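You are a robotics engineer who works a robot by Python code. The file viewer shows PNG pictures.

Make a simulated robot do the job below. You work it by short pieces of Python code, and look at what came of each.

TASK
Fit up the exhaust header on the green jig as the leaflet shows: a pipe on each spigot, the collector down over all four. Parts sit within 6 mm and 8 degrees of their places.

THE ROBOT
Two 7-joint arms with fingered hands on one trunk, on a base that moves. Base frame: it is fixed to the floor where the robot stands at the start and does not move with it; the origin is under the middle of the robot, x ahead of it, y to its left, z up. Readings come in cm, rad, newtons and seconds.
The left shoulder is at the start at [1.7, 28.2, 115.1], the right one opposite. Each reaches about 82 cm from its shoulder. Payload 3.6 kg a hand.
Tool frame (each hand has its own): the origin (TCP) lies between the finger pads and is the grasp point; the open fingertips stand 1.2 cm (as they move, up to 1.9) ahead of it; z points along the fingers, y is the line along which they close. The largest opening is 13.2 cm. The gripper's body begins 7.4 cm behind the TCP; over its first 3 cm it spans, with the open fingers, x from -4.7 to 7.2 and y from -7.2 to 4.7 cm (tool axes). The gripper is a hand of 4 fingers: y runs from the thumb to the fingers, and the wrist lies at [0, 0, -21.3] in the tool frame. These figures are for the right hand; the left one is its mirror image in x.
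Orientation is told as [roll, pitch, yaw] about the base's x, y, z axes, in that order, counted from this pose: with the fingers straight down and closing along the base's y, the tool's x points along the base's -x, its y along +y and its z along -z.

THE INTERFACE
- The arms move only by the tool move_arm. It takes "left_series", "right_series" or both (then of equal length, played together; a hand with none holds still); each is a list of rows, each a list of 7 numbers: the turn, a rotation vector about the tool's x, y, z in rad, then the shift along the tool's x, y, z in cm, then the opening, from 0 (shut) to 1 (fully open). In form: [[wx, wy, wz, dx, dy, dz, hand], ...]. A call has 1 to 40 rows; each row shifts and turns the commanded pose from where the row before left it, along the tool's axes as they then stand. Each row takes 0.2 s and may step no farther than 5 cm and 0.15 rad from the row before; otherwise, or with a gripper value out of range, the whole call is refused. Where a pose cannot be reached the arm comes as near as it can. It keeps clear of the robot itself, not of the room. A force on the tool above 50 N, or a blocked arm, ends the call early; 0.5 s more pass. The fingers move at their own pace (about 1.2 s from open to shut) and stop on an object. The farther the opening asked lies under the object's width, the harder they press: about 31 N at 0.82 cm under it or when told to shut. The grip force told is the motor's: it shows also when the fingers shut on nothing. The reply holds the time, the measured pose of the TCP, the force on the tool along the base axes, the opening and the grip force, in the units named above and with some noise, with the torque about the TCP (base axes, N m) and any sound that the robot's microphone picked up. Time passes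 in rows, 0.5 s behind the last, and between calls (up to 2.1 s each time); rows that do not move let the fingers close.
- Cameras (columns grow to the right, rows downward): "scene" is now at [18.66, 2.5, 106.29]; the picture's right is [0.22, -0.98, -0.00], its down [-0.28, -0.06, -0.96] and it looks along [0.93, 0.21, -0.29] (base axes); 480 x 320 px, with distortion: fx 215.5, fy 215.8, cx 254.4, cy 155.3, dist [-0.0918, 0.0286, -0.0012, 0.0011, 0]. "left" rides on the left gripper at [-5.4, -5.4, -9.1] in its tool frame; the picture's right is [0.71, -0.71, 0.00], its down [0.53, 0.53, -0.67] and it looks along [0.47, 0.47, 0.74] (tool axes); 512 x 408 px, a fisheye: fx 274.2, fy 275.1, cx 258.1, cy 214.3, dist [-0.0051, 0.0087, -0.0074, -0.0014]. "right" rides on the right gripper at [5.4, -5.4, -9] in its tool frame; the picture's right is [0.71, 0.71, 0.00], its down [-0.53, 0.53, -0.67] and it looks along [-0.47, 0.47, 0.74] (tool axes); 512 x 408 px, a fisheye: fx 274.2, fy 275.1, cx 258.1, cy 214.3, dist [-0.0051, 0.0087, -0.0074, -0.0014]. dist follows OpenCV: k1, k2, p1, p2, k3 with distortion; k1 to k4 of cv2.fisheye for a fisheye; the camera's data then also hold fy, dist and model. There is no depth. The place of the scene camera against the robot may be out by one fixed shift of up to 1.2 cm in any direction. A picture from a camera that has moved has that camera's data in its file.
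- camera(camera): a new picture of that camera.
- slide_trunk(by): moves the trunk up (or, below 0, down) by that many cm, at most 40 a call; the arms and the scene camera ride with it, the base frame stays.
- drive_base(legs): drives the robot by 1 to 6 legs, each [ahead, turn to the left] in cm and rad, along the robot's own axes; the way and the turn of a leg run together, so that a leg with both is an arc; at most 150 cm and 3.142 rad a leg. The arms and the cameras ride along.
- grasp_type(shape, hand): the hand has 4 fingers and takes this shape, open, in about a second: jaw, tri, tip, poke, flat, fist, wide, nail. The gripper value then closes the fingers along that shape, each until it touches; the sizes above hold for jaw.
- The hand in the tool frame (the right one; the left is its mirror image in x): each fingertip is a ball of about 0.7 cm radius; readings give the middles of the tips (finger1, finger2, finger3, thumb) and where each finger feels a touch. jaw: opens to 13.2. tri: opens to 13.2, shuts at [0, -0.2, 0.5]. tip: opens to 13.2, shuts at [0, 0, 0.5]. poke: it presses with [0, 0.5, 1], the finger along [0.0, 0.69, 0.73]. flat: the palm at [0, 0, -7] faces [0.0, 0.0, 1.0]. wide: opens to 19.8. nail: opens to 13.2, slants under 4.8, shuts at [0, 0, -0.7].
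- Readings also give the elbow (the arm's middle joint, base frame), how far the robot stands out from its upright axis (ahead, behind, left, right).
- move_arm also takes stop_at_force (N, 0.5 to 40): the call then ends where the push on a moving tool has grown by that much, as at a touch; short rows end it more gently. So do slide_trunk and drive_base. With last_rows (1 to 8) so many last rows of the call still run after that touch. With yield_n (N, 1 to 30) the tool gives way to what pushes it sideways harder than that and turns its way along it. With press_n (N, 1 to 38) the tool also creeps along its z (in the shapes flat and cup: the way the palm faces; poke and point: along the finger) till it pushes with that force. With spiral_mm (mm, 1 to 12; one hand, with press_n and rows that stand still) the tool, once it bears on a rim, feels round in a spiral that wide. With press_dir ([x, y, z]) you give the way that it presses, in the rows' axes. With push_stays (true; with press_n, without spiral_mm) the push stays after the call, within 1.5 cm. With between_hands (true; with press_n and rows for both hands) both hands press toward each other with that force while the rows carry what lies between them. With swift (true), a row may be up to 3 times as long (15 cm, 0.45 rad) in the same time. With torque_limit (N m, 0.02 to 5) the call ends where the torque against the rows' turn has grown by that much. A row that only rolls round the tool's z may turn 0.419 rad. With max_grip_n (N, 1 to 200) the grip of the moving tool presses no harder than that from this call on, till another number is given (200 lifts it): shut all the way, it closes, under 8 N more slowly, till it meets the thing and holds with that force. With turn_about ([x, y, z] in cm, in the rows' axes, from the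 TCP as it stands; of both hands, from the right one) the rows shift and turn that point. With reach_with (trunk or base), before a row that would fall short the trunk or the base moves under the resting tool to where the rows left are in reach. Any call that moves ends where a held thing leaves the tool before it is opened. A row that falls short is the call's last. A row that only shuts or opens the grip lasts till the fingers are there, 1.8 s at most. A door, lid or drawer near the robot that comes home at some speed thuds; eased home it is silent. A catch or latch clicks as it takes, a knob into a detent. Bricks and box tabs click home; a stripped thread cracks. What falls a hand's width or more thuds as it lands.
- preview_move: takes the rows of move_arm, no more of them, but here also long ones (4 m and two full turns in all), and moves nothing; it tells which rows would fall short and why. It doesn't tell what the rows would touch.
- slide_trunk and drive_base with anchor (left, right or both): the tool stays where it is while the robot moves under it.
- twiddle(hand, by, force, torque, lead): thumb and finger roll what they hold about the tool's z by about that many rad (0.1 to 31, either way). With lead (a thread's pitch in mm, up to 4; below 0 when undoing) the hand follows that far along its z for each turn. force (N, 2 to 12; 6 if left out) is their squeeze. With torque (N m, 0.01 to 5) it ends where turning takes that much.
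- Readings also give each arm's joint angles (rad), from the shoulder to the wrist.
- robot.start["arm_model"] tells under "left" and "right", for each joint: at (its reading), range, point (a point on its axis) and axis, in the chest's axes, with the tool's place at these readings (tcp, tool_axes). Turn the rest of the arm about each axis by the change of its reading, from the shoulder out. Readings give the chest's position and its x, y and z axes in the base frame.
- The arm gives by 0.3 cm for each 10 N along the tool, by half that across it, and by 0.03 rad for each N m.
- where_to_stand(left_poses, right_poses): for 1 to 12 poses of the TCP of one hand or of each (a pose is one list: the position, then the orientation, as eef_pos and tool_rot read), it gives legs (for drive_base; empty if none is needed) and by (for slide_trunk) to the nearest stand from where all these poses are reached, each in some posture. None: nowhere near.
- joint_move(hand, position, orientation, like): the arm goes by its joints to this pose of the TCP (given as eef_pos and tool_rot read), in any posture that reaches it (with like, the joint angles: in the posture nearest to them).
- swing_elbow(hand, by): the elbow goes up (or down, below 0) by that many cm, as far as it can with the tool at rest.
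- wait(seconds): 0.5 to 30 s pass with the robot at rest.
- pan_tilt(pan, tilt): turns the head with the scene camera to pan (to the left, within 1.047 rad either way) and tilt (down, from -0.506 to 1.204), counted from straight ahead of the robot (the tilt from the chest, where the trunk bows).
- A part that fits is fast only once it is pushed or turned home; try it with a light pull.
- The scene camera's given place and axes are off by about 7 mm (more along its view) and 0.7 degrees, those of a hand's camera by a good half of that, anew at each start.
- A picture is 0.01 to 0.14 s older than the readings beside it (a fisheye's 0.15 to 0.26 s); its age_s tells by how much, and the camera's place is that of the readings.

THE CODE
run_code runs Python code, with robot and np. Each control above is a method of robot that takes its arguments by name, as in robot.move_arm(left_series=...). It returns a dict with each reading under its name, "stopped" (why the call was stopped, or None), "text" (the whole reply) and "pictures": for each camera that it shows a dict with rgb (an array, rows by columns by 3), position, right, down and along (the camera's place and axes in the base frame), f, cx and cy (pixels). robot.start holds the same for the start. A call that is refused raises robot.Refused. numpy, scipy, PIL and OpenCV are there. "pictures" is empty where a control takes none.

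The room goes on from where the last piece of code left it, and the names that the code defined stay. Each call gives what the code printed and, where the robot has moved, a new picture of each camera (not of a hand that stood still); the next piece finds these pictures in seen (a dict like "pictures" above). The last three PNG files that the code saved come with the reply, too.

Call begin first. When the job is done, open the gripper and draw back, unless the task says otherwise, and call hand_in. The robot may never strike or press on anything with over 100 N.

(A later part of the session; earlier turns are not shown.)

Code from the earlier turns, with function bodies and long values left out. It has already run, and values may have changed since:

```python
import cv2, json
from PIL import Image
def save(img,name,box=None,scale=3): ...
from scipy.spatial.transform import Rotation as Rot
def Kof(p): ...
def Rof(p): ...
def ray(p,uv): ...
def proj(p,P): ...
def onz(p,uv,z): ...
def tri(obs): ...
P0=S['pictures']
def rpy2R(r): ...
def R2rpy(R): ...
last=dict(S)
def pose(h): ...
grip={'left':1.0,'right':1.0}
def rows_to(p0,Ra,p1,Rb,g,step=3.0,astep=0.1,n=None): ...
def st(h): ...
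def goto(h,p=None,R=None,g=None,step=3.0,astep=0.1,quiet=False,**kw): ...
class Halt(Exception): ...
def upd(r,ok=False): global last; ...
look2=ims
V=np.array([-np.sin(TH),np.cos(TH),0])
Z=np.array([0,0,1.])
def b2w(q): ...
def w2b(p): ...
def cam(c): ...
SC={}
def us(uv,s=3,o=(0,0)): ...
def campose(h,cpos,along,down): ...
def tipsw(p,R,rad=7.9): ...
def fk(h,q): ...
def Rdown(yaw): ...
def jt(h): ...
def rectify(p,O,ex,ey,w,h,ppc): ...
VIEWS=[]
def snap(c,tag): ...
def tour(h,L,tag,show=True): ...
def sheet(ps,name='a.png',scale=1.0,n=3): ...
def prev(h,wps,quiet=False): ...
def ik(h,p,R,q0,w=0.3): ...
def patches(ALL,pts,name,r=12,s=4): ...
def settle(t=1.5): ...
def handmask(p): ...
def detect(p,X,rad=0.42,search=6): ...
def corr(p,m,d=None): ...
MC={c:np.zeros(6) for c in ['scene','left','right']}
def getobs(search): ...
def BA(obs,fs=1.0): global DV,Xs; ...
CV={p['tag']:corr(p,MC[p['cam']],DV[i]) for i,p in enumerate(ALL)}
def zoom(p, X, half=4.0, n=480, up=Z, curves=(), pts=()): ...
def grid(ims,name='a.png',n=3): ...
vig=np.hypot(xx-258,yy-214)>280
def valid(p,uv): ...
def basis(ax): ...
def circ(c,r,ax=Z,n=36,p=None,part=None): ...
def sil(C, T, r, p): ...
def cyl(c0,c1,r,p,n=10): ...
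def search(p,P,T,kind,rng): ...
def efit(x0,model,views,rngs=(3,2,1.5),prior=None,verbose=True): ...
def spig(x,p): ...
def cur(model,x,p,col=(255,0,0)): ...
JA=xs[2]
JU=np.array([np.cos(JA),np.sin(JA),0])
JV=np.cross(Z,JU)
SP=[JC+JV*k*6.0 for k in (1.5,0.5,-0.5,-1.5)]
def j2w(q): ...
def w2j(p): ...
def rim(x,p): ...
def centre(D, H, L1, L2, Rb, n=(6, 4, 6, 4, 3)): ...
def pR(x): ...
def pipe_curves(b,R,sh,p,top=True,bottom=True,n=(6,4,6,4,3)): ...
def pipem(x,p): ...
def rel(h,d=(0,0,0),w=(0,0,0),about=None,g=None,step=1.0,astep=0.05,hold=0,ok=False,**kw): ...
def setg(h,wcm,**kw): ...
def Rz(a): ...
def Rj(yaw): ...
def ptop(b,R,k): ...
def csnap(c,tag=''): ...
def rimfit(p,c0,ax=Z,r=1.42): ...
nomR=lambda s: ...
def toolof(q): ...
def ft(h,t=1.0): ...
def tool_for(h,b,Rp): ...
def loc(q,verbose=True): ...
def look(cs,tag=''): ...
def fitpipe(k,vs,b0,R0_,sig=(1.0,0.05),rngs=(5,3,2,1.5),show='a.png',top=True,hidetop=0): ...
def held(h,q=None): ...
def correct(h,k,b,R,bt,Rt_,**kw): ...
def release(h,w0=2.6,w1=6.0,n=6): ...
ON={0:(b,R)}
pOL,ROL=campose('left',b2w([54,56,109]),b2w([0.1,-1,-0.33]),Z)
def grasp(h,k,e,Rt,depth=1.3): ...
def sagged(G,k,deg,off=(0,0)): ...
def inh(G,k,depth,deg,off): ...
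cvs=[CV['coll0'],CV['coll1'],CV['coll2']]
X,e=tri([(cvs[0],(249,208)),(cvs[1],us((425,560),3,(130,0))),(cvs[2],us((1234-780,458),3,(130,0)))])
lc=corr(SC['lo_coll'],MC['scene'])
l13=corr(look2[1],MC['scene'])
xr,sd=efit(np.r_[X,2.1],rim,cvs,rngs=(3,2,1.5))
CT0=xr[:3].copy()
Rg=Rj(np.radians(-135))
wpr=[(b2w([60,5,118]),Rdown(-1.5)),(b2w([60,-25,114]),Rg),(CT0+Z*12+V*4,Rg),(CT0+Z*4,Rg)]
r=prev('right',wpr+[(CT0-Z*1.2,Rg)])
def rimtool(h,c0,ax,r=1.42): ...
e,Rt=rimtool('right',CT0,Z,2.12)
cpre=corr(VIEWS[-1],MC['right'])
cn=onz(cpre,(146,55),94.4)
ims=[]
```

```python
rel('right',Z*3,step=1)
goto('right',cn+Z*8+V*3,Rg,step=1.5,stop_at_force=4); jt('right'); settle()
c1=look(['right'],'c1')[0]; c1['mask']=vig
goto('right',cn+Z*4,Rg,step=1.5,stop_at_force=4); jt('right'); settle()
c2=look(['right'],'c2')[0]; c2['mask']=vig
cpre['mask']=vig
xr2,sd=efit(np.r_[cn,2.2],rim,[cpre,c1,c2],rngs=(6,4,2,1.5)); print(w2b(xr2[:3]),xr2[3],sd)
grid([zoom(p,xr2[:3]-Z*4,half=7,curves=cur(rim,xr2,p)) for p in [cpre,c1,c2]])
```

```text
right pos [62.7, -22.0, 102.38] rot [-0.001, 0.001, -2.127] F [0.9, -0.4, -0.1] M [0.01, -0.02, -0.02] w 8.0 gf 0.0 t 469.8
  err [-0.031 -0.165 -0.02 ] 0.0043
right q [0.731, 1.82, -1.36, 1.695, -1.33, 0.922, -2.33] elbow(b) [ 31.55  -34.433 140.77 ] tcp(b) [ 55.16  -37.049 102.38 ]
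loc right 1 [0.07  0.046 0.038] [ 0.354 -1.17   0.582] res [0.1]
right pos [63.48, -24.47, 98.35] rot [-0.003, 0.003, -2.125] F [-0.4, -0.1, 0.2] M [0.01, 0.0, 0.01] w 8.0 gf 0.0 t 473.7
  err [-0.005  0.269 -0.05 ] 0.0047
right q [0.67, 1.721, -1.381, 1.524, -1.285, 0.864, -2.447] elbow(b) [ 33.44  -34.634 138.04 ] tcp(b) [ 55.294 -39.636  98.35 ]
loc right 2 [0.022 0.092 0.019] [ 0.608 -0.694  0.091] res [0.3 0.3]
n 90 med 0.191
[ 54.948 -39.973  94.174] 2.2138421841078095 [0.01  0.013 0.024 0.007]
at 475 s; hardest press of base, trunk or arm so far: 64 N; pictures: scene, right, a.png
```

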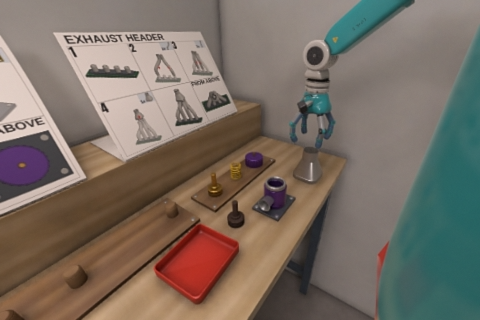

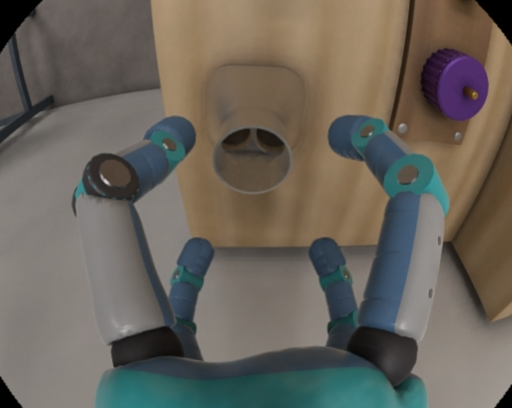

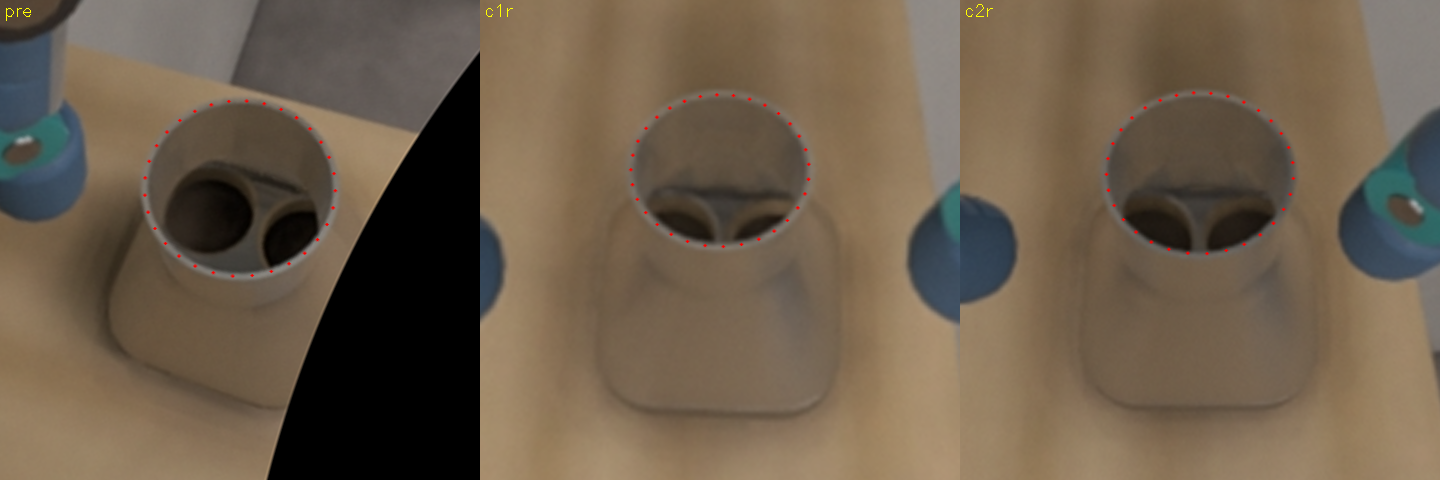

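```python
def rsq(c,R,a,rc,z,nside=6,nc=5):
    P=[];T=[];N=[]
    for q in range(4):
        Q=Rz(q*np.pi/2)
        for t in np.linspace(-(a-rc),a-rc,nside): P.append(Q@[a,t,z]);T.append(Q@[0,1,0]);N.append(Q@[1,0,0])
        for t in np.linspace(0,np.pi/2,nc+2)[1:-1]: P.append(Q@[a-rc+rc*np.cos(t),a-rc+rc*np.sin(t),z]);T.append(Q@[-np.sin(t),np.cos(t),0]);N.append(Q@[np.cos(t),np.sin(t),0])
    return c+np.array(P)@R.T,np.array(T)@R.T,np.array(N)@R.T
CT1=xr2[:3].copy()
def basem(x,p):
    P,T,N=rsq(np.r_[CT1[:2],0],Rz(JA+x[0]),x[1],x[2],x[3])
    m=np.array([N0@(p['position']-np.r_[CT1[:2],0])>-2 for N0 in rsq(np.zeros(3),Rz(JA),3.8,2,0)[2]*[1,1,0]])
    return [(P[m],T[m],'edge')]
xb,sd=efit([0,3.85,2.0,86.3],basem,[cpre,c1,c2],rngs=(4,3,2,1.5)); print(np.degrees(xb[0]),xb[1:],sd)
grid([zoom(p,xr2[:3]-Z*4,half=7,curves=cur(basem,xb,p)) for p in [cpre,c1,c2]],'b.png')
tp,Rt=toolof(c2); e=Rt.T@(CT1-tp); print(e)
rel('right',Rt@np.array([e[0],e[1],0]),step=0.3)
rel('right',Rt@np.array([0,0,e[2]+1.0]),step=0.7,stop_at_force=3); settle()
e,Rt=rimtool('right',CT1,Z,2.15)
```

```text
n 66 med 0.212
-2.654071888326876 [ 4.002  1.863 86.343] [0.01  0.014 0.099 0.059]
[-0.496 -0.166  4.163]
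n 26 med 0.324
rim in tool [ 0.107  0.176 -0.935] 2.236674520248835 vs model [-0.042 -0.077  0.   ]
at 480 s; hardest press of base, trunk or arm so far: 64 N; pictures: scene, right, b.png, a.png
```

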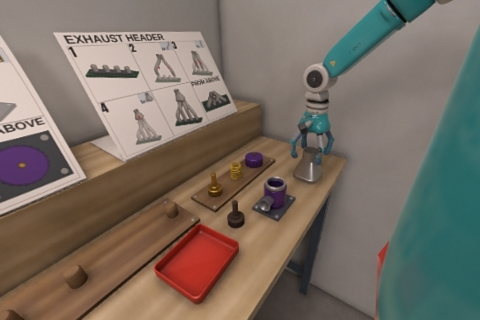

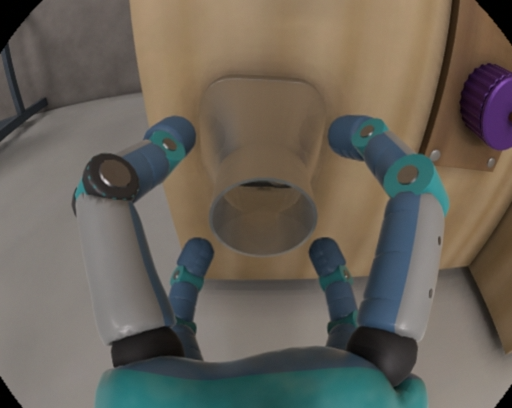

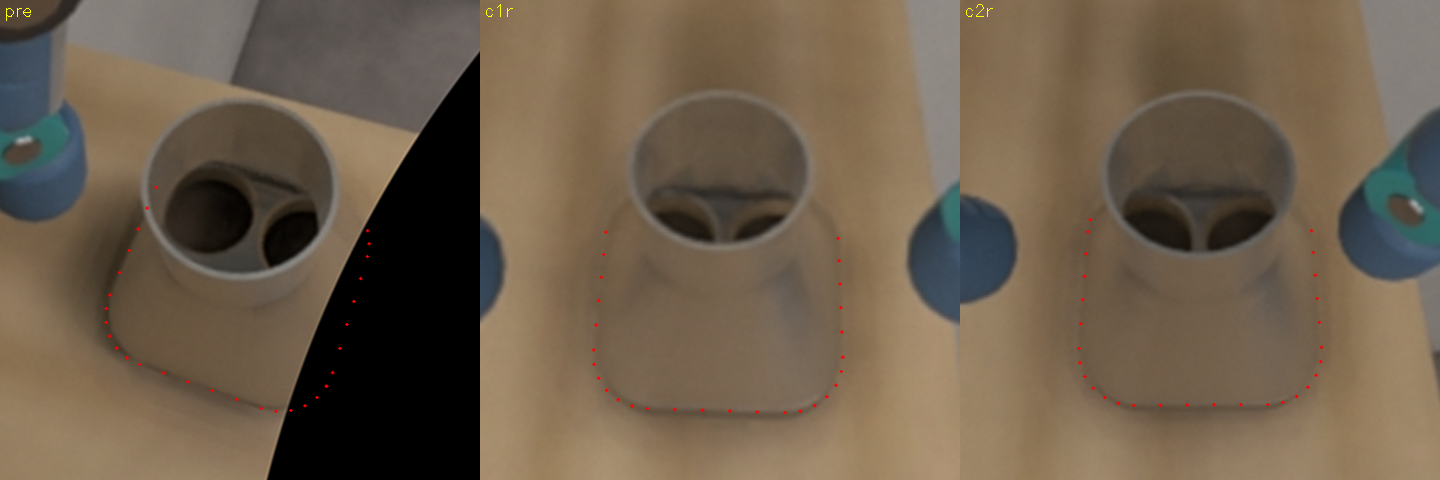

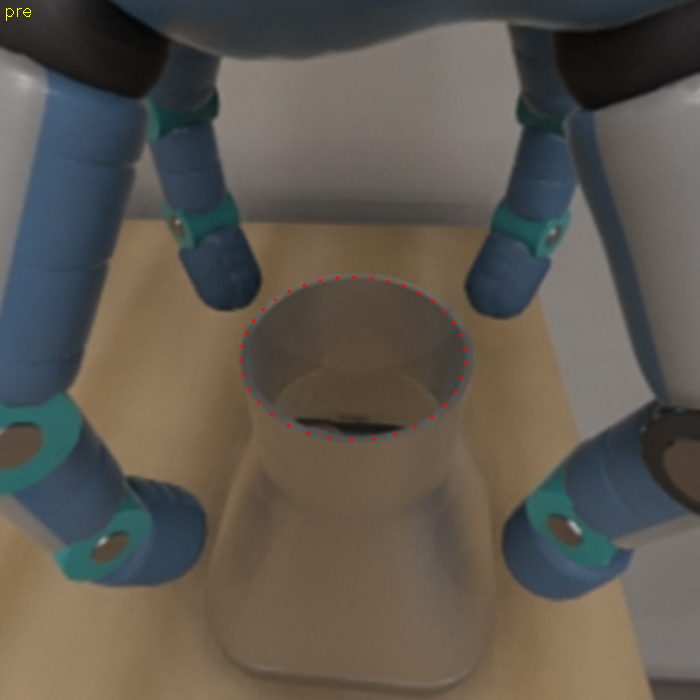

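```python
rel('right',Rt@np.array([e[0],e[1],0.1]),step=0.3)
setg('right',5.5); setg('right',0); ft('right'); print(last['right_fingertips'],last['right_grasp_force'],last.get('right_touch'))
cg=look(['right'],'cg')[0]
rel('right',Z*2,step=0.4,stop_at_force=10); ft('right')
rel('right',Z*10,step=1.5); ft('right'); jt('right')
```

```text
right F [-0.03, 0.15, 0.01] M [0.03, -0.02, 0.02] pos [  1.06 -69.82  93.05] w 3.88
[[2.44, 0.06, 0.51], [-0.02, 2.55, 0.55], [-2.57, 0.05, 0.53], [0.04, -2.59, 0.5]] 30.4 [[2.2, 0.02, 0.46], [0.04, 2.2, 0.52], [-2.37, 0.01, 0.57], [-0.11, -2.34, 0.5]]
loc right 2 [0.052 0.114 0.048] [ 0.445 -1.262  0.12 ] res [0.3 0.3]
right F [-0.12, 0.44, -2.74] M [0.0, 0.01, 0.01] pos [  1.25 -69.9   95.  ] w 3.88
right F [-0.07, -0.02, -2.95] M [0.0, -0.03, -0.02] pos [  1.31 -69.87 104.95] w 3.88
right q [0.714, 1.854, -1.306, 1.611, -1.255, 0.986, -2.449] elbow(b) [ 31.08  -34.373 141.52 ] tcp(b) [ 55.214 -39.987 104.95 ]
at 491 s; hardest press of base, trunk or arm so far: 64 N; pictures: scene, right
```

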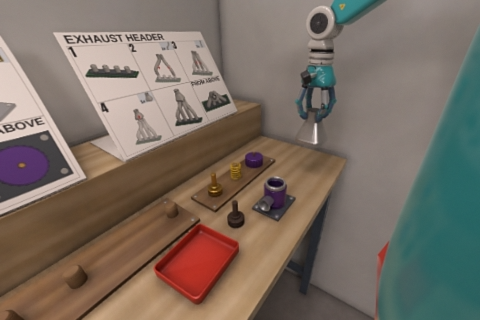

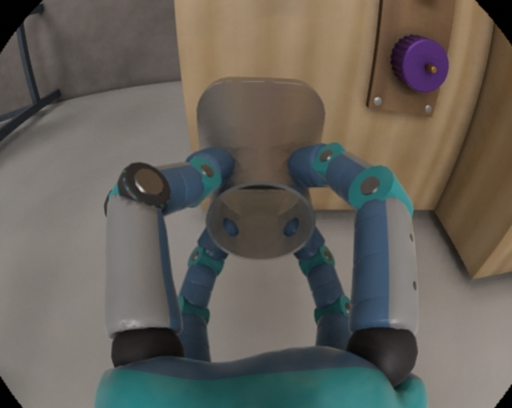

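```python
Rg=Rj(np.radians(-135))
wpr=[(b2w([57,-25,120]),Rg),(b2w([57,0,130]),Rg),(b2w([56,18,144]),Rg)]
r=prev('right',wpr); assert 'short' not in r['text']
for p,R in wpr: goto('right',p,R,quiet=True,step=2.0); jt('right')
upd(robot.pan_tilt(pan=-0.35,tilt=-0.5)); settle(); ft('right')
u1=csnap('scene','under'); ur=csnap('right','ur')
tp,Rt=toolof(ur); grid([zoom(u1,tp+Rt[:,2]*7.3,half=6,n=900)],n=1)
```

```text
every row is in reach
right q [0.951, 1.962, -0.979, 2.042, -1.253, 1.408, -1.953] elbow(b) [ 29.038 -33.047 145.44 ] tcp(b) [ 56.693 -25.215 120.11 ]
right q [1.55, 1.286, -0.939, 2.183, -1.108, 1.78, -1.005] elbow(b) [ 47.743 -26.538 144.06 ] tcp(b) [ 57.1    -0.008 129.91 ]
right q [2.142, 0.766, -1.145, 1.634, -0.881, 1.84, -0.831] elbow(b) [ 52.238  -9.305 156.26 ] tcp(b) [ 56.03   17.998 144.   ]
right F [-0.16, 0.05, -2.78] M [0.0, -0.02, -0.01] pos [  0.97 -11.86 143.99] w 3.88
at 504 s; hardest press of base, trunk or arm so far: 64 N; pictures: scene, right, a.png
```

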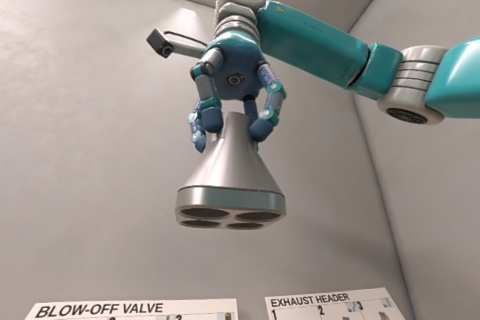

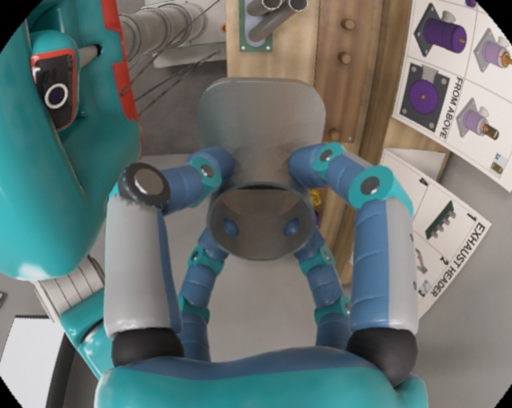

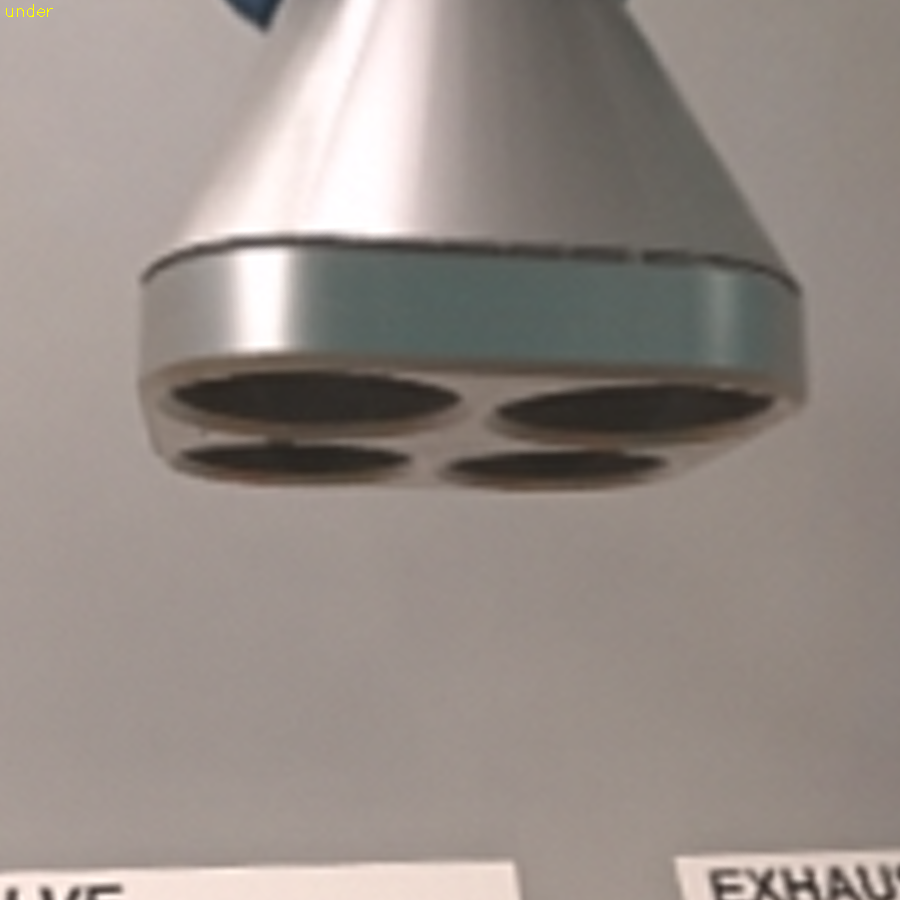

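```python
print(w2b(u1['position']))
for tgt in ([54,20,151],[55,20,150],[56,20,149]):
    r=prev('right',[(b2w(tgt),Rg)])
    if 'short' not in r['text']: break
assert 'short' not in r['text']
goto('right',b2w(tgt),Rg,step=1.5); jt('right'); upd(robot.pan_tilt(pan=-0.3,tilt=-0.5)); settle()
u2_=csnap('scene','under2'); ur2=csnap('right','ur2')
tp,Rt=toolof(ur2); grid([zoom(u2_,tp+Rt[:,2]*7.8,half=6,n=1000)],n=1)
```

```text
[ 39.127  21.77  133.465]
every row is in reach
right pos [47.05, 33.0, 150.99] rot [0.003, -0.001, -2.129] F [-0.2, -0.4, -2.7] M [-0.02, 0.0, 0.04] w 3.88 gf 31.3 t 506.4
  err [-0.192  0.073 -0.01 ] 0.0068
right q [2.384, 0.712, -1.279, 1.4, -0.726, 1.901, -0.918] elbow(b) [ 47.698  -5.502 161.15 ] tcp(b) [ 53.833  20.119 150.99 ]
at 509 s; hardest press of base, trunk or arm so far: 64 N; pictures: scene, right, a.png
```

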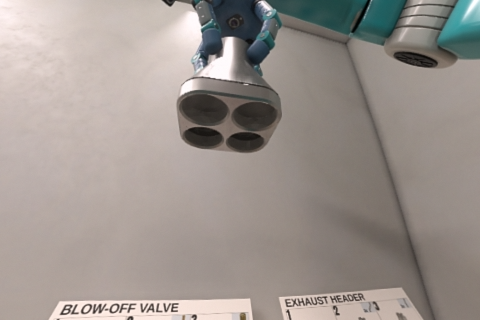

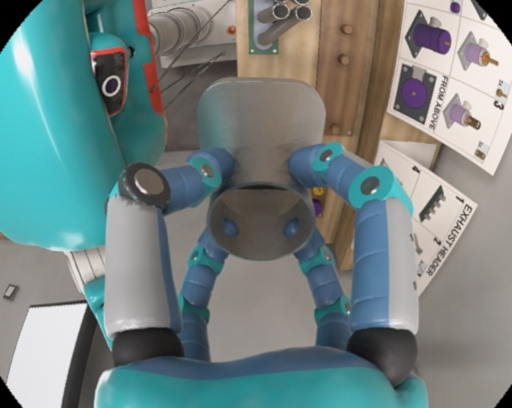

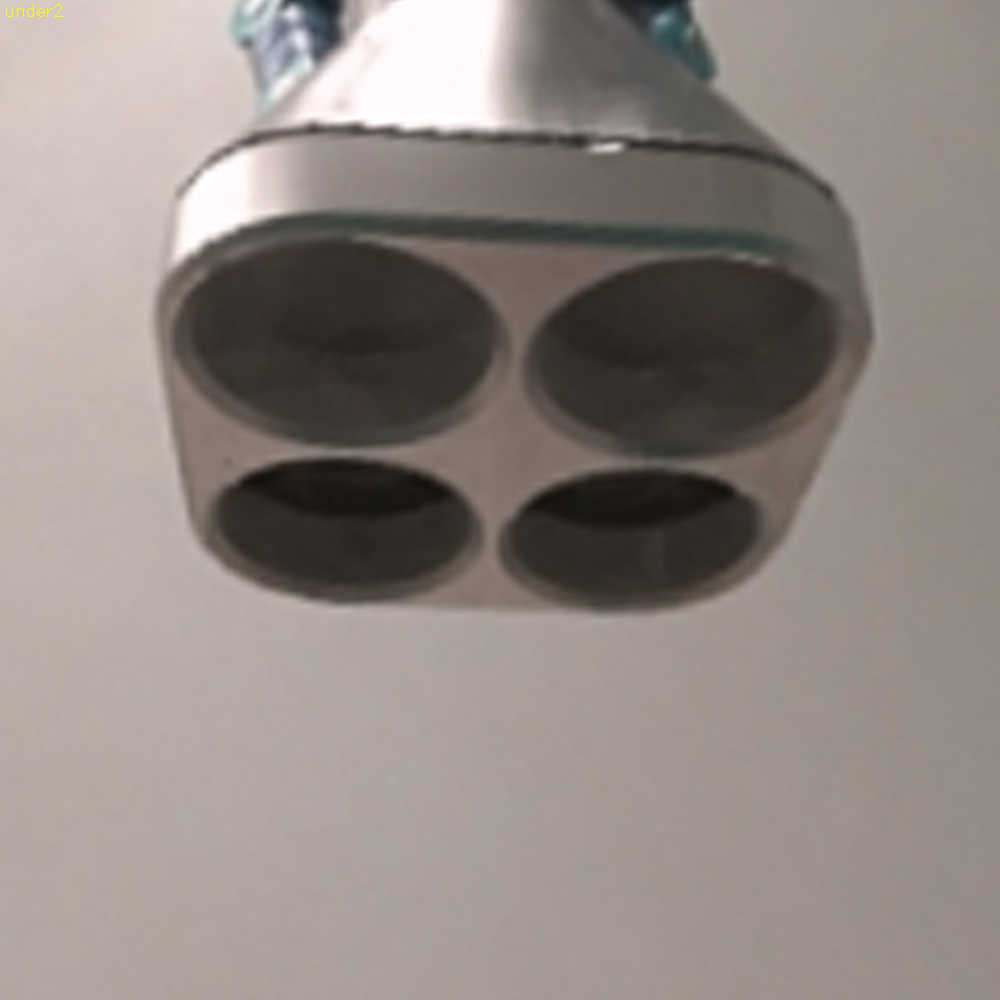

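```python
def avgpose(q):
    tp,Rt=toolof(q); t2,R2=q['tcp'],q['Rt']; return (tp+t2)/2,Rot.from_matrix([Rt,R2]).mean().as_matrix()
u1['T']=avgpose(ur); u2_['T']=avgpose(ur2)
Ri0=Rg.T@Rz(JA+xb[0])
def collm(x,p):
    tp,Rt=p['T']; c=tp+Rt@x[:3]; R=Rt@Ri0@Rot.from_rotvec(x[3:6]).as_matrix(); s,r,a,rc,hb=x[6:11]; out=[]
    if p is u2_:
        for i in(-1,1):
            for j in(-1,1): out.append(circ(c+R@np.array([i*s/2,j*s/2,0]),r,R[:,2],n=24)+('edge',))
    else:
        for i in(-1,1):
            for j in(-1,1): out.append(circ(c+R@np.array([i*s/2,j*s/2,0]),r,R[:,2],n=8,p=p,part=1.2)+('edge',))
    return out
x0=np.r_[0,0,7.5,0,0,0,3.7,1.75,3.95,2.1,1.3]
def pr(x): return np.r_[(x[:3]-x0[:3])/0.5,x[3:5]/0.01,x[5]/0.05,(x[6:]-x0[6:])/0.5]*0.3
xc,sd=efit(x0,collm,[u1,u2_],rngs=(5,3,2,1.5),prior=pr); print(xc,sd)
tp,Rt=u2_['T']; c=tp+Rt@xc[:3]; R=Rt@Ri0@Rot.from_rotvec(xc[3:6]).as_matrix()
im=rectify(u2_,c-R[:,0]*5+R[:,1]*5,-R[:,1],R[:,0],10,10,90)
for i in range(11): cv2.line(im,(i*90,0),(i*90,12),(255,255,0),1); cv2.line(im,(0,i*90),(12,i*90),(255,255,0),1)
Image.fromarray(im).save('b.png')
grid([zoom(p,p['T'][0]+p['T'][1][:,2]*7.5,half=6,n=700,curves=cur(collm,xc,p)) for p in (u1,u2_)],n=2)
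```

```text
n 127 med 0.094
[ 0.017  0.051  7.219 -0.003 -0.001  0.012  3.834  1.819  3.95   2.1    1.3  ] [0.016 0.021 0.014 0.003 0.003 0.004 0.019 0.01  0.833 0.833 0.833]
at 509 s; hardest press of base, trunk or arm so far: 64 N; pictures: b.png, a.png
```

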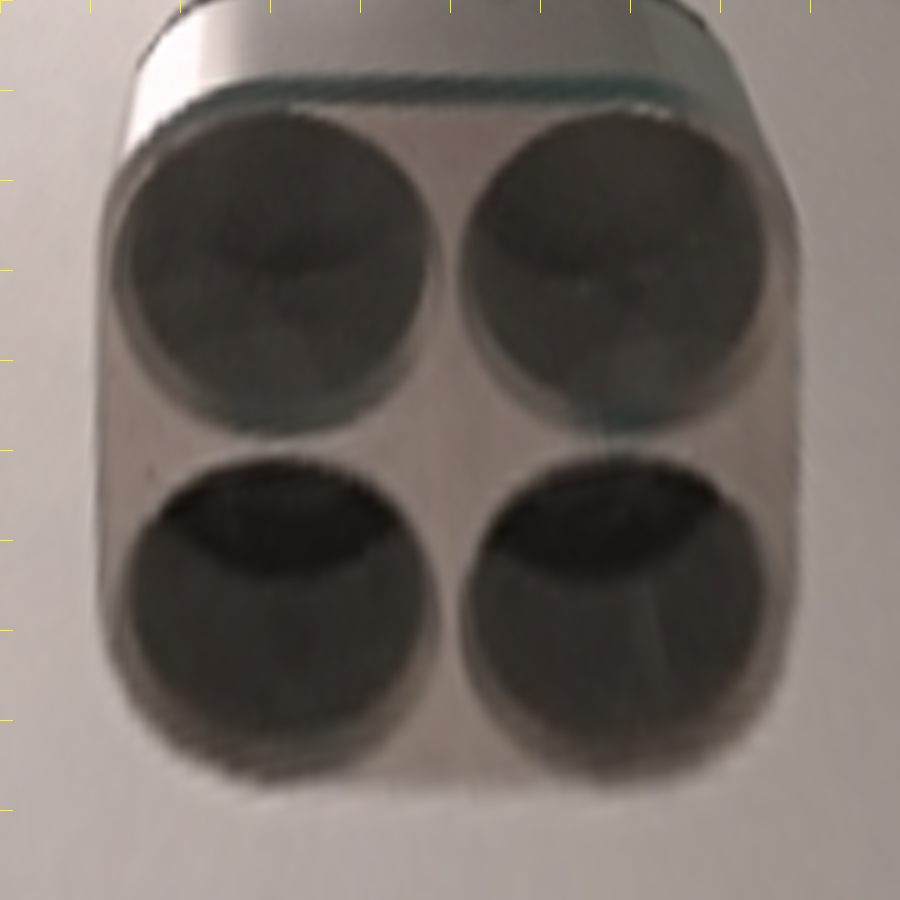

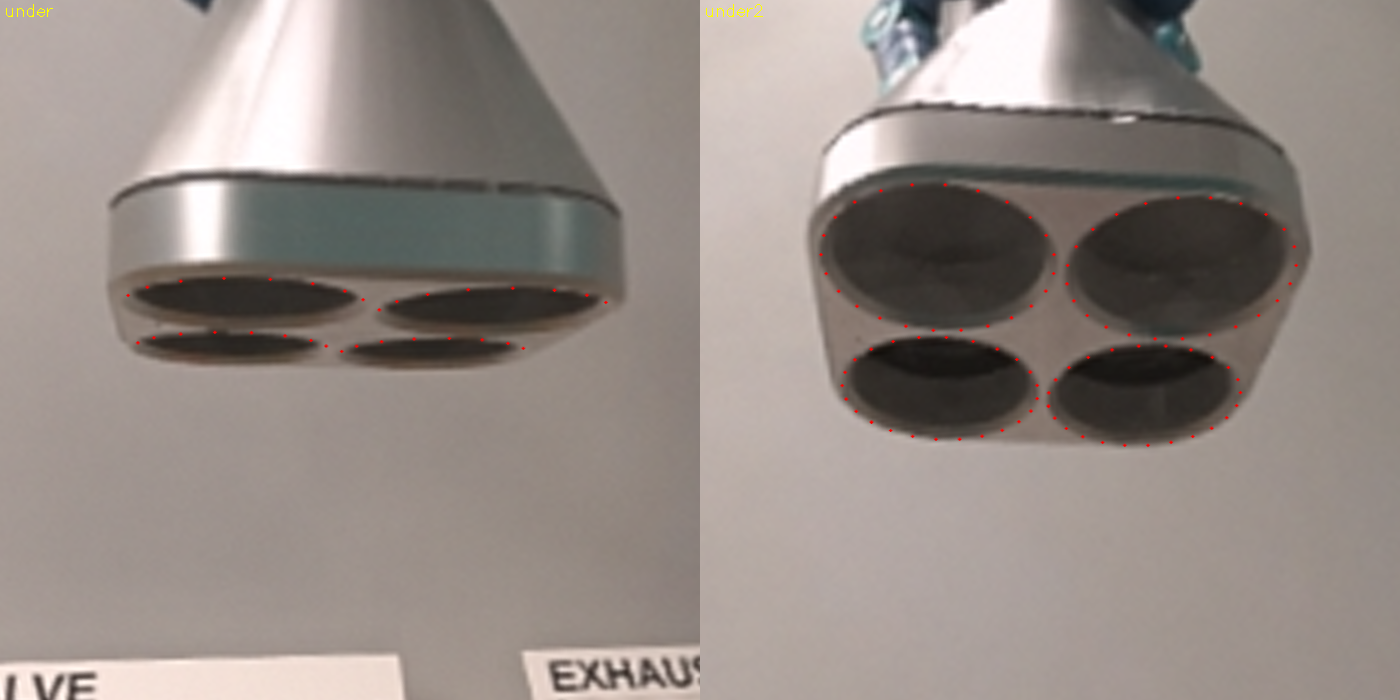

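```python
INC=(xc[:3].copy(),Ri0@Rot.from_rotvec(xc[3:6]).as_matrix())
wpr=[(b2w([57,8,138]),Rg),(b2w([60,-6,122]),Rg)]
r=prev('right',wpr); assert 'short' not in r['text']
for p,R in wpr: goto('right',p,R,quiet=True,step=2.0)
jt('right'); upd(robot.pan_tilt(pan=0.1,tilt=0.75))
wpl=[(b2w([56,47,120]),ROL),(b2w([58,42,120]),Rdown(2.3)),(j2w([5,4,116]),Rj(np.radians(135)))]
r=prev('left',wpl); assert 'short' not in r['text']
for p,R in wpl: goto('left',p,R,quiet=True)
jt('left'); settle()
vs=look(['scene','left'],'m')
def tops(vs,T0=None,show='a.png',rngs=(3,2,1.5)):
    out={}; cs=[[] for p in vs]
    for k in range(4):
        c0=(T0 or TP)[k].copy(); ax=ON[k][1][:,2]; c0[2]=ZT[k]
        m=lambda x,p:[circ(c0+x[:3],x[3],ax,n=32)+('edge',)]
        x,sd=efit([0,0,0,1.41],m,vs,rngs=rngs,prior=lambda x:np.array([x[2]/0.05,(x[3]-1.41)/0.03]),verbose=False)
        out[k]=c0+x[:3]; d=w2j(out[k])-w2j(SP[k])
        print(k,'top',w2j(out[k]),'r',round(np.hypot(d[0],d[1]),2),'psi',round(np.degrees(np.arctan2(d[1],d[0])),1),'sd',sd[:2])
        for i,p in enumerate(vs): cs[i]+=cur(m,x,p)
    if show: grid([zoom(p,j2w([4.8,0,106.1]),half=5.5,n=600,curves=c) for p,c in zip(vs,cs)],show,n=len(vs))
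    return out
ZT={0:106.05,3:106.05,1:106.22,2:106.22}
TP={k:ptop(*ON[k],k) for k in range(4)}
TP=tops(vs)
```

```text
every row is in reach
right q [1.709, 1.492, -1.497, 2.204, -1.257, 1.443, -1.297] elbow(b) [ 42.936 -29.02  146.25 ] tcp(b) [ 59.905  -5.799 121.93 ]
every row is in reach
left q [2.063, 0.721, -1.913, 1.998, -1.161, 0.988, 2.176] elbow(b) [ 53.881  57.754 152.25 ] tcp(b) [ 60.191  33.986 115.67 ]
loc scene 11 [-0.001 -0.113  0.063] [ 0.735 -0.079  0.257] res [0.  0.3 0.2 0.1 0.1 0.2 0.  0.1 0.1 0.1 0.4]
loc left 8 [-0.026  0.09   0.038] [ 0.852 -0.457  0.196] res [0.1 0.8 0.1 0.3 0.3 0.1 0.1 0.1]
0 top [  6.65    1.379 106.059] r 10.11 psi -48.9 sd [0.016 0.013]
1 top [  2.755   1.613 106.22 ] r 3.08 psi -26.7 sd [0.012 0.012]
2 top [  2.76   -1.642 106.256] r 3.08 psi 26.2 sd [0.014 0.018]
3 top [  7.004  -1.783 106.082] r 10.06 psi 45.9 sd [0.018 0.016]
at 523 s; hardest press of base, trunk or arm so far: 64 N; pictures: scene, right, left, a.png
```

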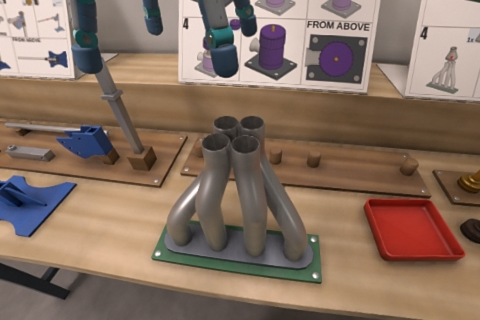

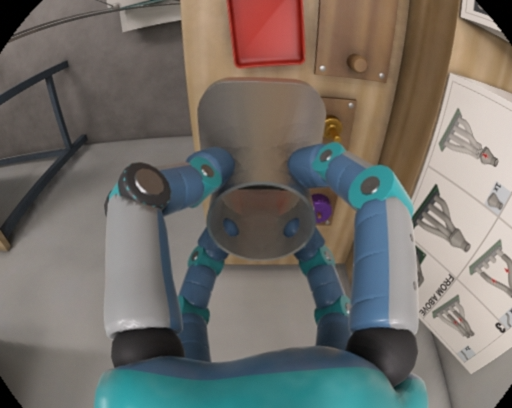

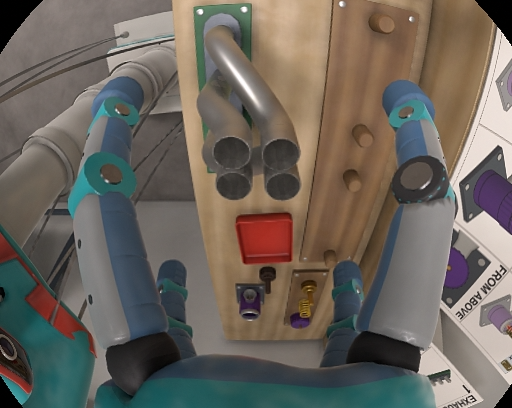

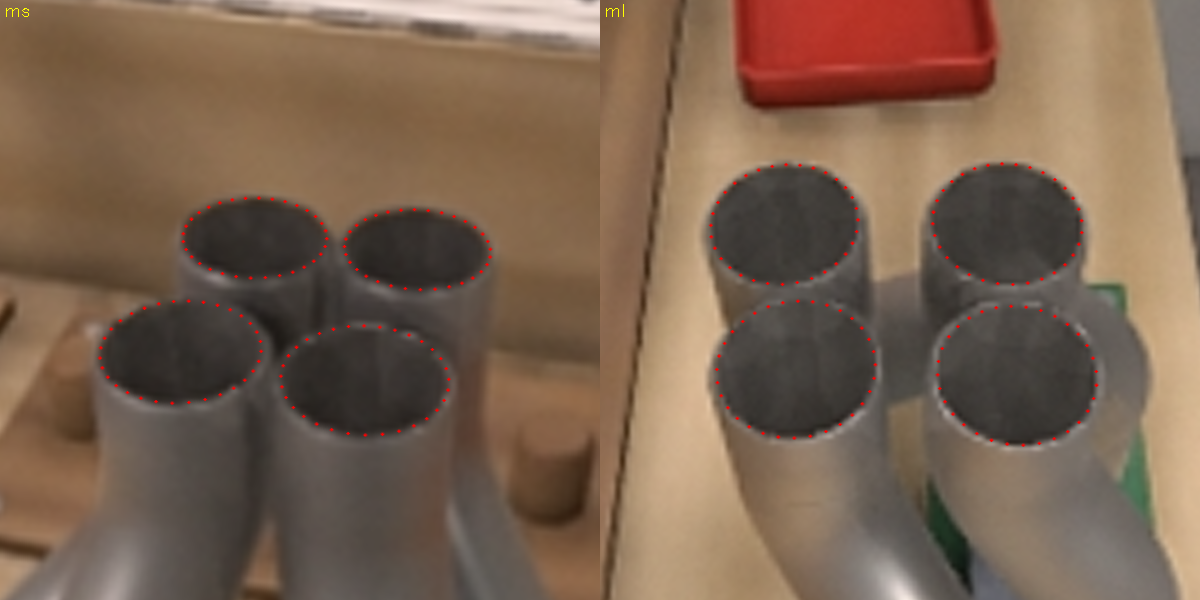

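```python
r=upd(robot.grasp_type(shape='tip',hand='left')); print(last['left_fingertips'],last['left_grip_width'])
setg('left',4.0); print(last['left_fingertips'],last['left_grip_width'])
upd(robot.pan_tilt(pan=0.4,tilt=0.3)); a=cam('scene'); save(a['rgb'],'a.png',(120,0,400,260),scale=4)
```

```text
[[-9.27, 0.0, -0.68], [-0.03, 7.27, 0.54], [9.4, 0.01, -0.75], [-0.04, -7.35, 0.46]] 13.17
[[-9.27, 0.01, -0.6], [-0.02, 0.62, -0.36], [9.31, 0.02, -0.55], [0.0, -1.35, -0.13]] 3.23
at 527 s; hardest press of base, trunk or arm so far: 64 N; pictures: scene, left, a.png
```

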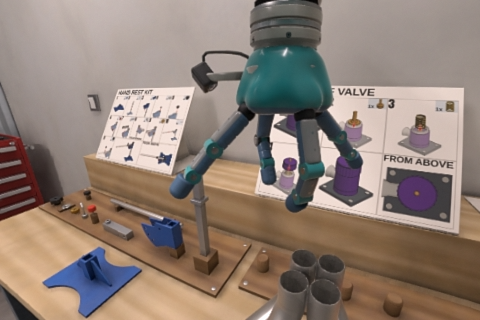

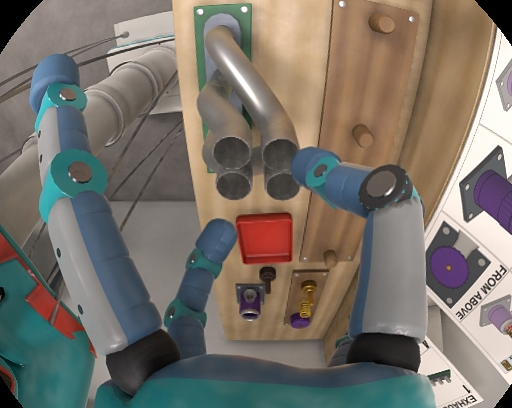

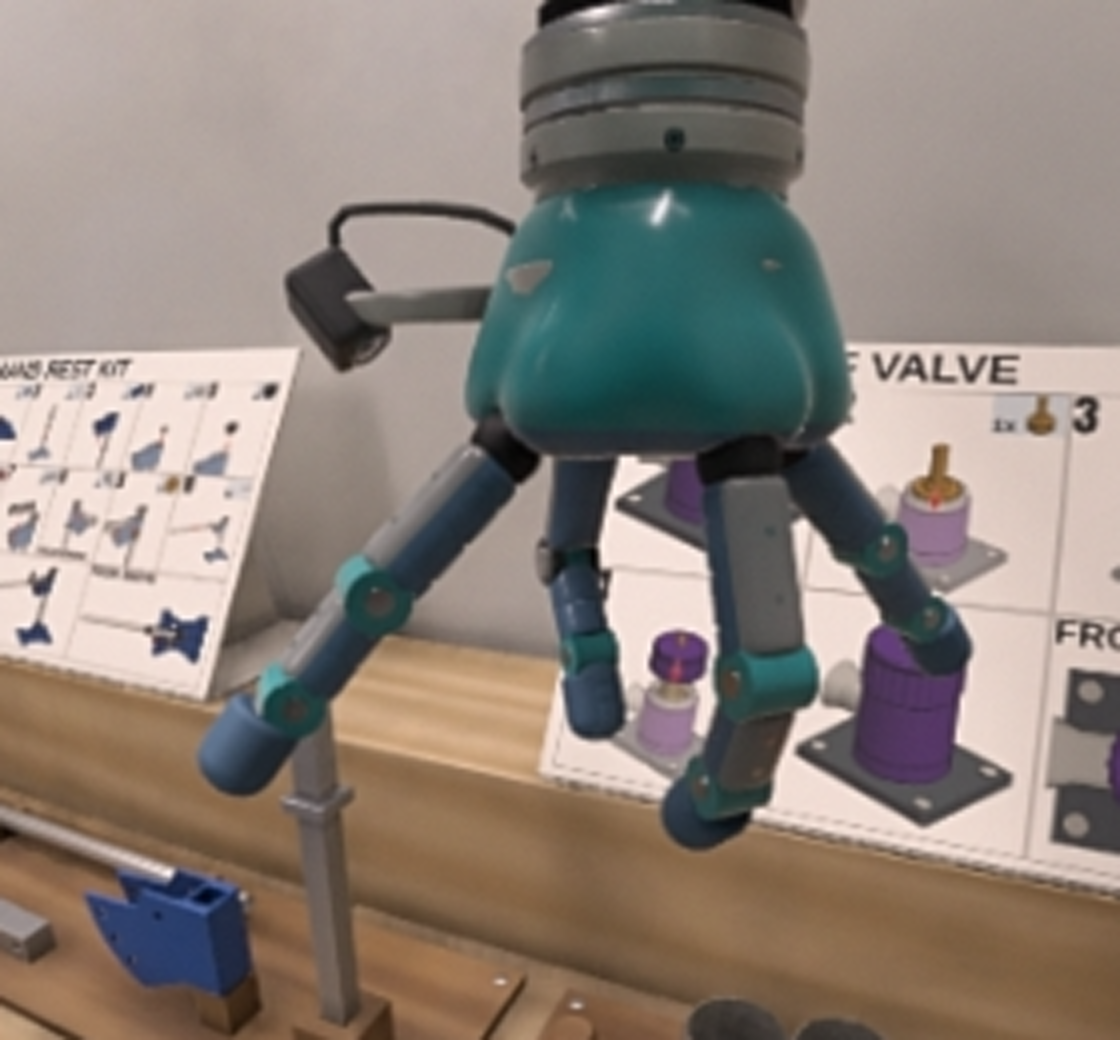

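```python
def slowg(h,w1,dw=0.6):
    w0=grip[h]*13.2; n=max(1,int(np.ceil(abs(w1-w0)/dw))); grip[h]=w1/13.2
    return upd(robot.move_arm(**{h+'_series':[[0,0,0,0,0,0,float(w/13.2)] for w in np.linspace(w0,w1,n+1)[1:]]}))
settle(0.5); print(last['left_fingertips'],last['left_grip_width'])
slowg('left',8.0); settle(1.0); print(last['left_fingertips'],last['left_grip_width'])
upd(robot.pan_tilt(pan=0.15,tilt=0.65))
dL=np.cos(np.radians(43))*JU+np.sin(np.radians(43))*JV
Rn=Rj(np.radians(133)); ftip=np.array(last['left_fingertips'][1])
goto('left',TP[0]+dL*0.15+Z*1.8-Rn@ftip,Rn,step=1.0,stop_at_force=3); settle()
vs=look(['scene','left'],'n')
def tipw(q,i,h='left'):
    tp,Rt=avgpose(q); return tp+Rt@np.array(last[h+'_fingertips'][i])
def sph(c,p,r=0.72): return circ(c,r,p['position']-c,n=20)[0]
tw=tipw(vs[1],1); print('tip',w2j(tw),'pipe',w2j(TP[0]))
grid([zoom(p,j2w([5.8,1,106.6]),half=5.5,n=600,curves=[(sph(tw,p),(255,0,0))]) for p in vs],n=2)
```

```text
[[-9.6, 0.02, -0.98], [-0.07, 2.58, 0.46], [9.56, -0.08, -1.07], [0.03, -2.62, 0.49]] 4.0
[[-9.6, 0.02, -0.98], [-0.03, 4.71, 0.48], [9.56, -0.08, -1.07], [-0.02, -4.71, 0.53]] 7.94
left pos [55.21, 49.76, 108.68] rot [0.003, -0.004, 2.56] F [0.7, 0.3, -0.1] M [-0.01, 0.0, 0.02] w 7.94 gf 0.1 t 537.7
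  err [0.274 0.009 0.341] 0.0074
loc scene 10 [-0.031 -0.122  0.027] [-0.204  0.496  0.417] res [0.1 0.2 0.1 0.1 0.1 0.1 0.1 0.1 0.  0.2]
loc left 3 [-0.001 -0.062  0.029] [-0.71  -0.06   0.741] res [0.  0.1 0.1]
tip [  7.014   1.424 108.191] pipe [  6.65    1.379 106.059]
at 539 s; hardest press of base, trunk or arm so far: 64 N; pictures: scene, left, a.png
```

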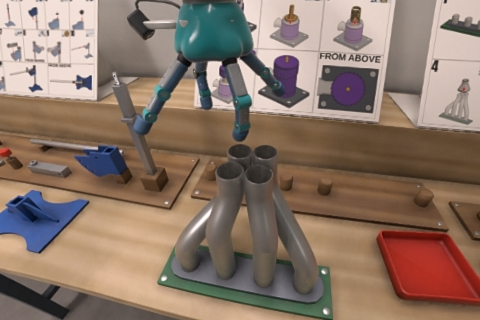

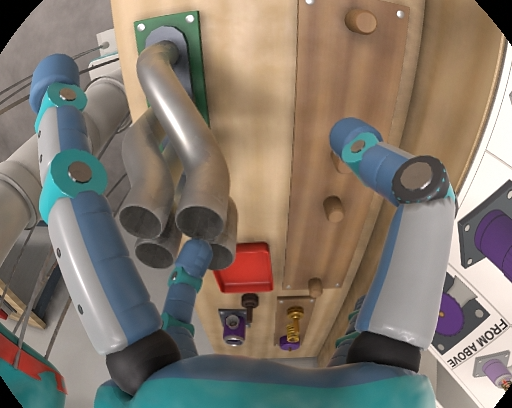

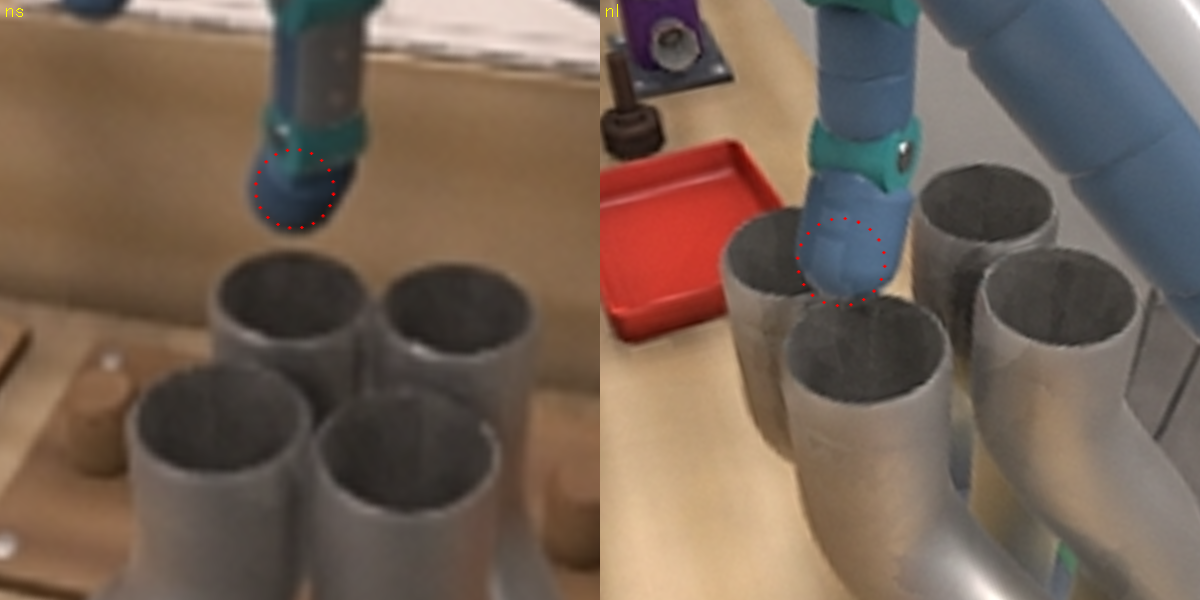

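```python
tgt=TP[0]+dL*0.2; tgt[2]=105.75
d=tgt-tw; rel('left',[d[0],d[1],0],step=0.3); rel('left',[0,0,d[2]],step=0.3,stop_at_force=1.5); ft('left',0.8)
rel('left',dL*1.25,step=0.1,stop_at_force=4); ft('left',0.8)
rel('left',-dL*0.55,step=0.15); rel('left',Z*2.5,step=0.4,stop_at_force=2); settle()
vs=look(['scene','left'],'n'); vs[1]['mask']=vig
T0=dict(TP); T0[0]=TP[0]+dL*0.5
TP=tops(vs,T0,rngs=(6,4,2,1.5))
```

```text
STOPPED: stopped in row 8 (left hand): the force on the tool changed by as much as was asked; the commanded pose now lies on the row's line, as far along as the tool got
Traceback (most recent call last):
  File "code79", line 3, in <module>
    d=tgt-tw; rel('left',[d[0],d[1],0],step=0.3); rel('left',[0,0,d[2]],step=0.3,stop_at_force=1.5); ft('left',0.8)
                                                  ~~~^^^^^^^^^^^^^^^^^^^^^^^^^^^^^^^^^^^^^^^^^^^^^^
  File "code38", line 12, in rel
    return upd(robot.move_arm(**{h+'_series':rows},**kw),ok=ok)
  File "code5", line 12, in upd
    if not ok: raise Halt(r['stopped'])
               ^^^^^^^^^^^^^^^^^^^^^^^^
Halt: stopped in row 8 (left hand): the force on the tool changed by as much as was asked; the commanded pose now lies on the row's line, as far along as the tool got
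at 542 s; hardest press of base, trunk or arm so far: 64 N; pictures: scene, left
```

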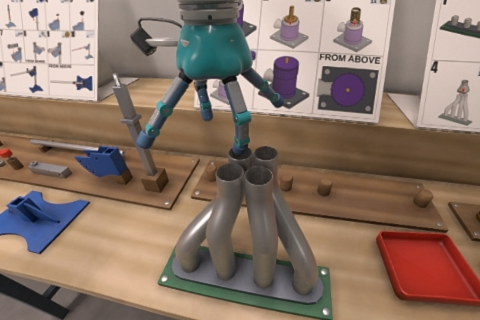

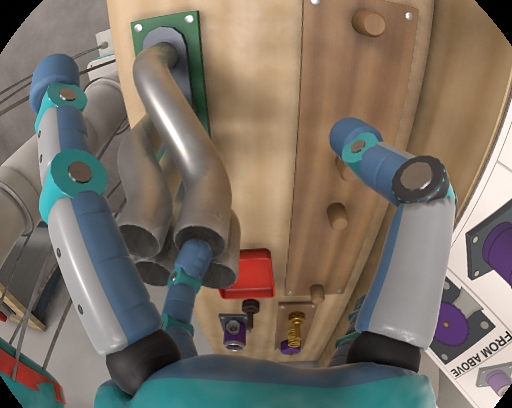

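```python
ft('left'); print(last.get('left_touch'),last['left_fingertips'])
vs=look(['scene','left'],'n'); tw=tipw(vs[1],1); print('tip',w2j(tw),'pipe',w2j(TP[0]))
grid([zoom(p,j2w([5.8,1,106.6]),half=5.5,n=600,curves=[(sph(tw,p),(255,0,0))]+[(circ(TP[k],1.41)[0],(0,255,0)) for k in range(4)]) for p in vs],n=2)
```

```text
left F [0.03, -0.2, 0.49] M [-0.03, 0.02, 0.0] pos [ 10.1    4.72 107.14] w 7.99
[None, [-0.38, 4.79, 1.31], None, None] [[-9.6, 0.02, -0.98], [-0.03, 4.71, 0.48], [9.56, -0.08, -1.07], [-0.02, -4.71, 0.53]]
loc scene 9 [-0.023 -0.085 -0.003] [-0.468  0.335  0.399] res [0.1 0.3 0.2 0.1 0.1 0.1 0.1 0.  0.2]
loc left 3 [-0.027  0.006  0.069] [0.121 0.279 1.111] res [0.1 0.  0.1]
tip [  6.676   1.513 106.642] pipe [  6.65    1.379 106.059]
at 543 s; hardest press of base, trunk or arm so far: 64 N; pictures: scene, a.png
```

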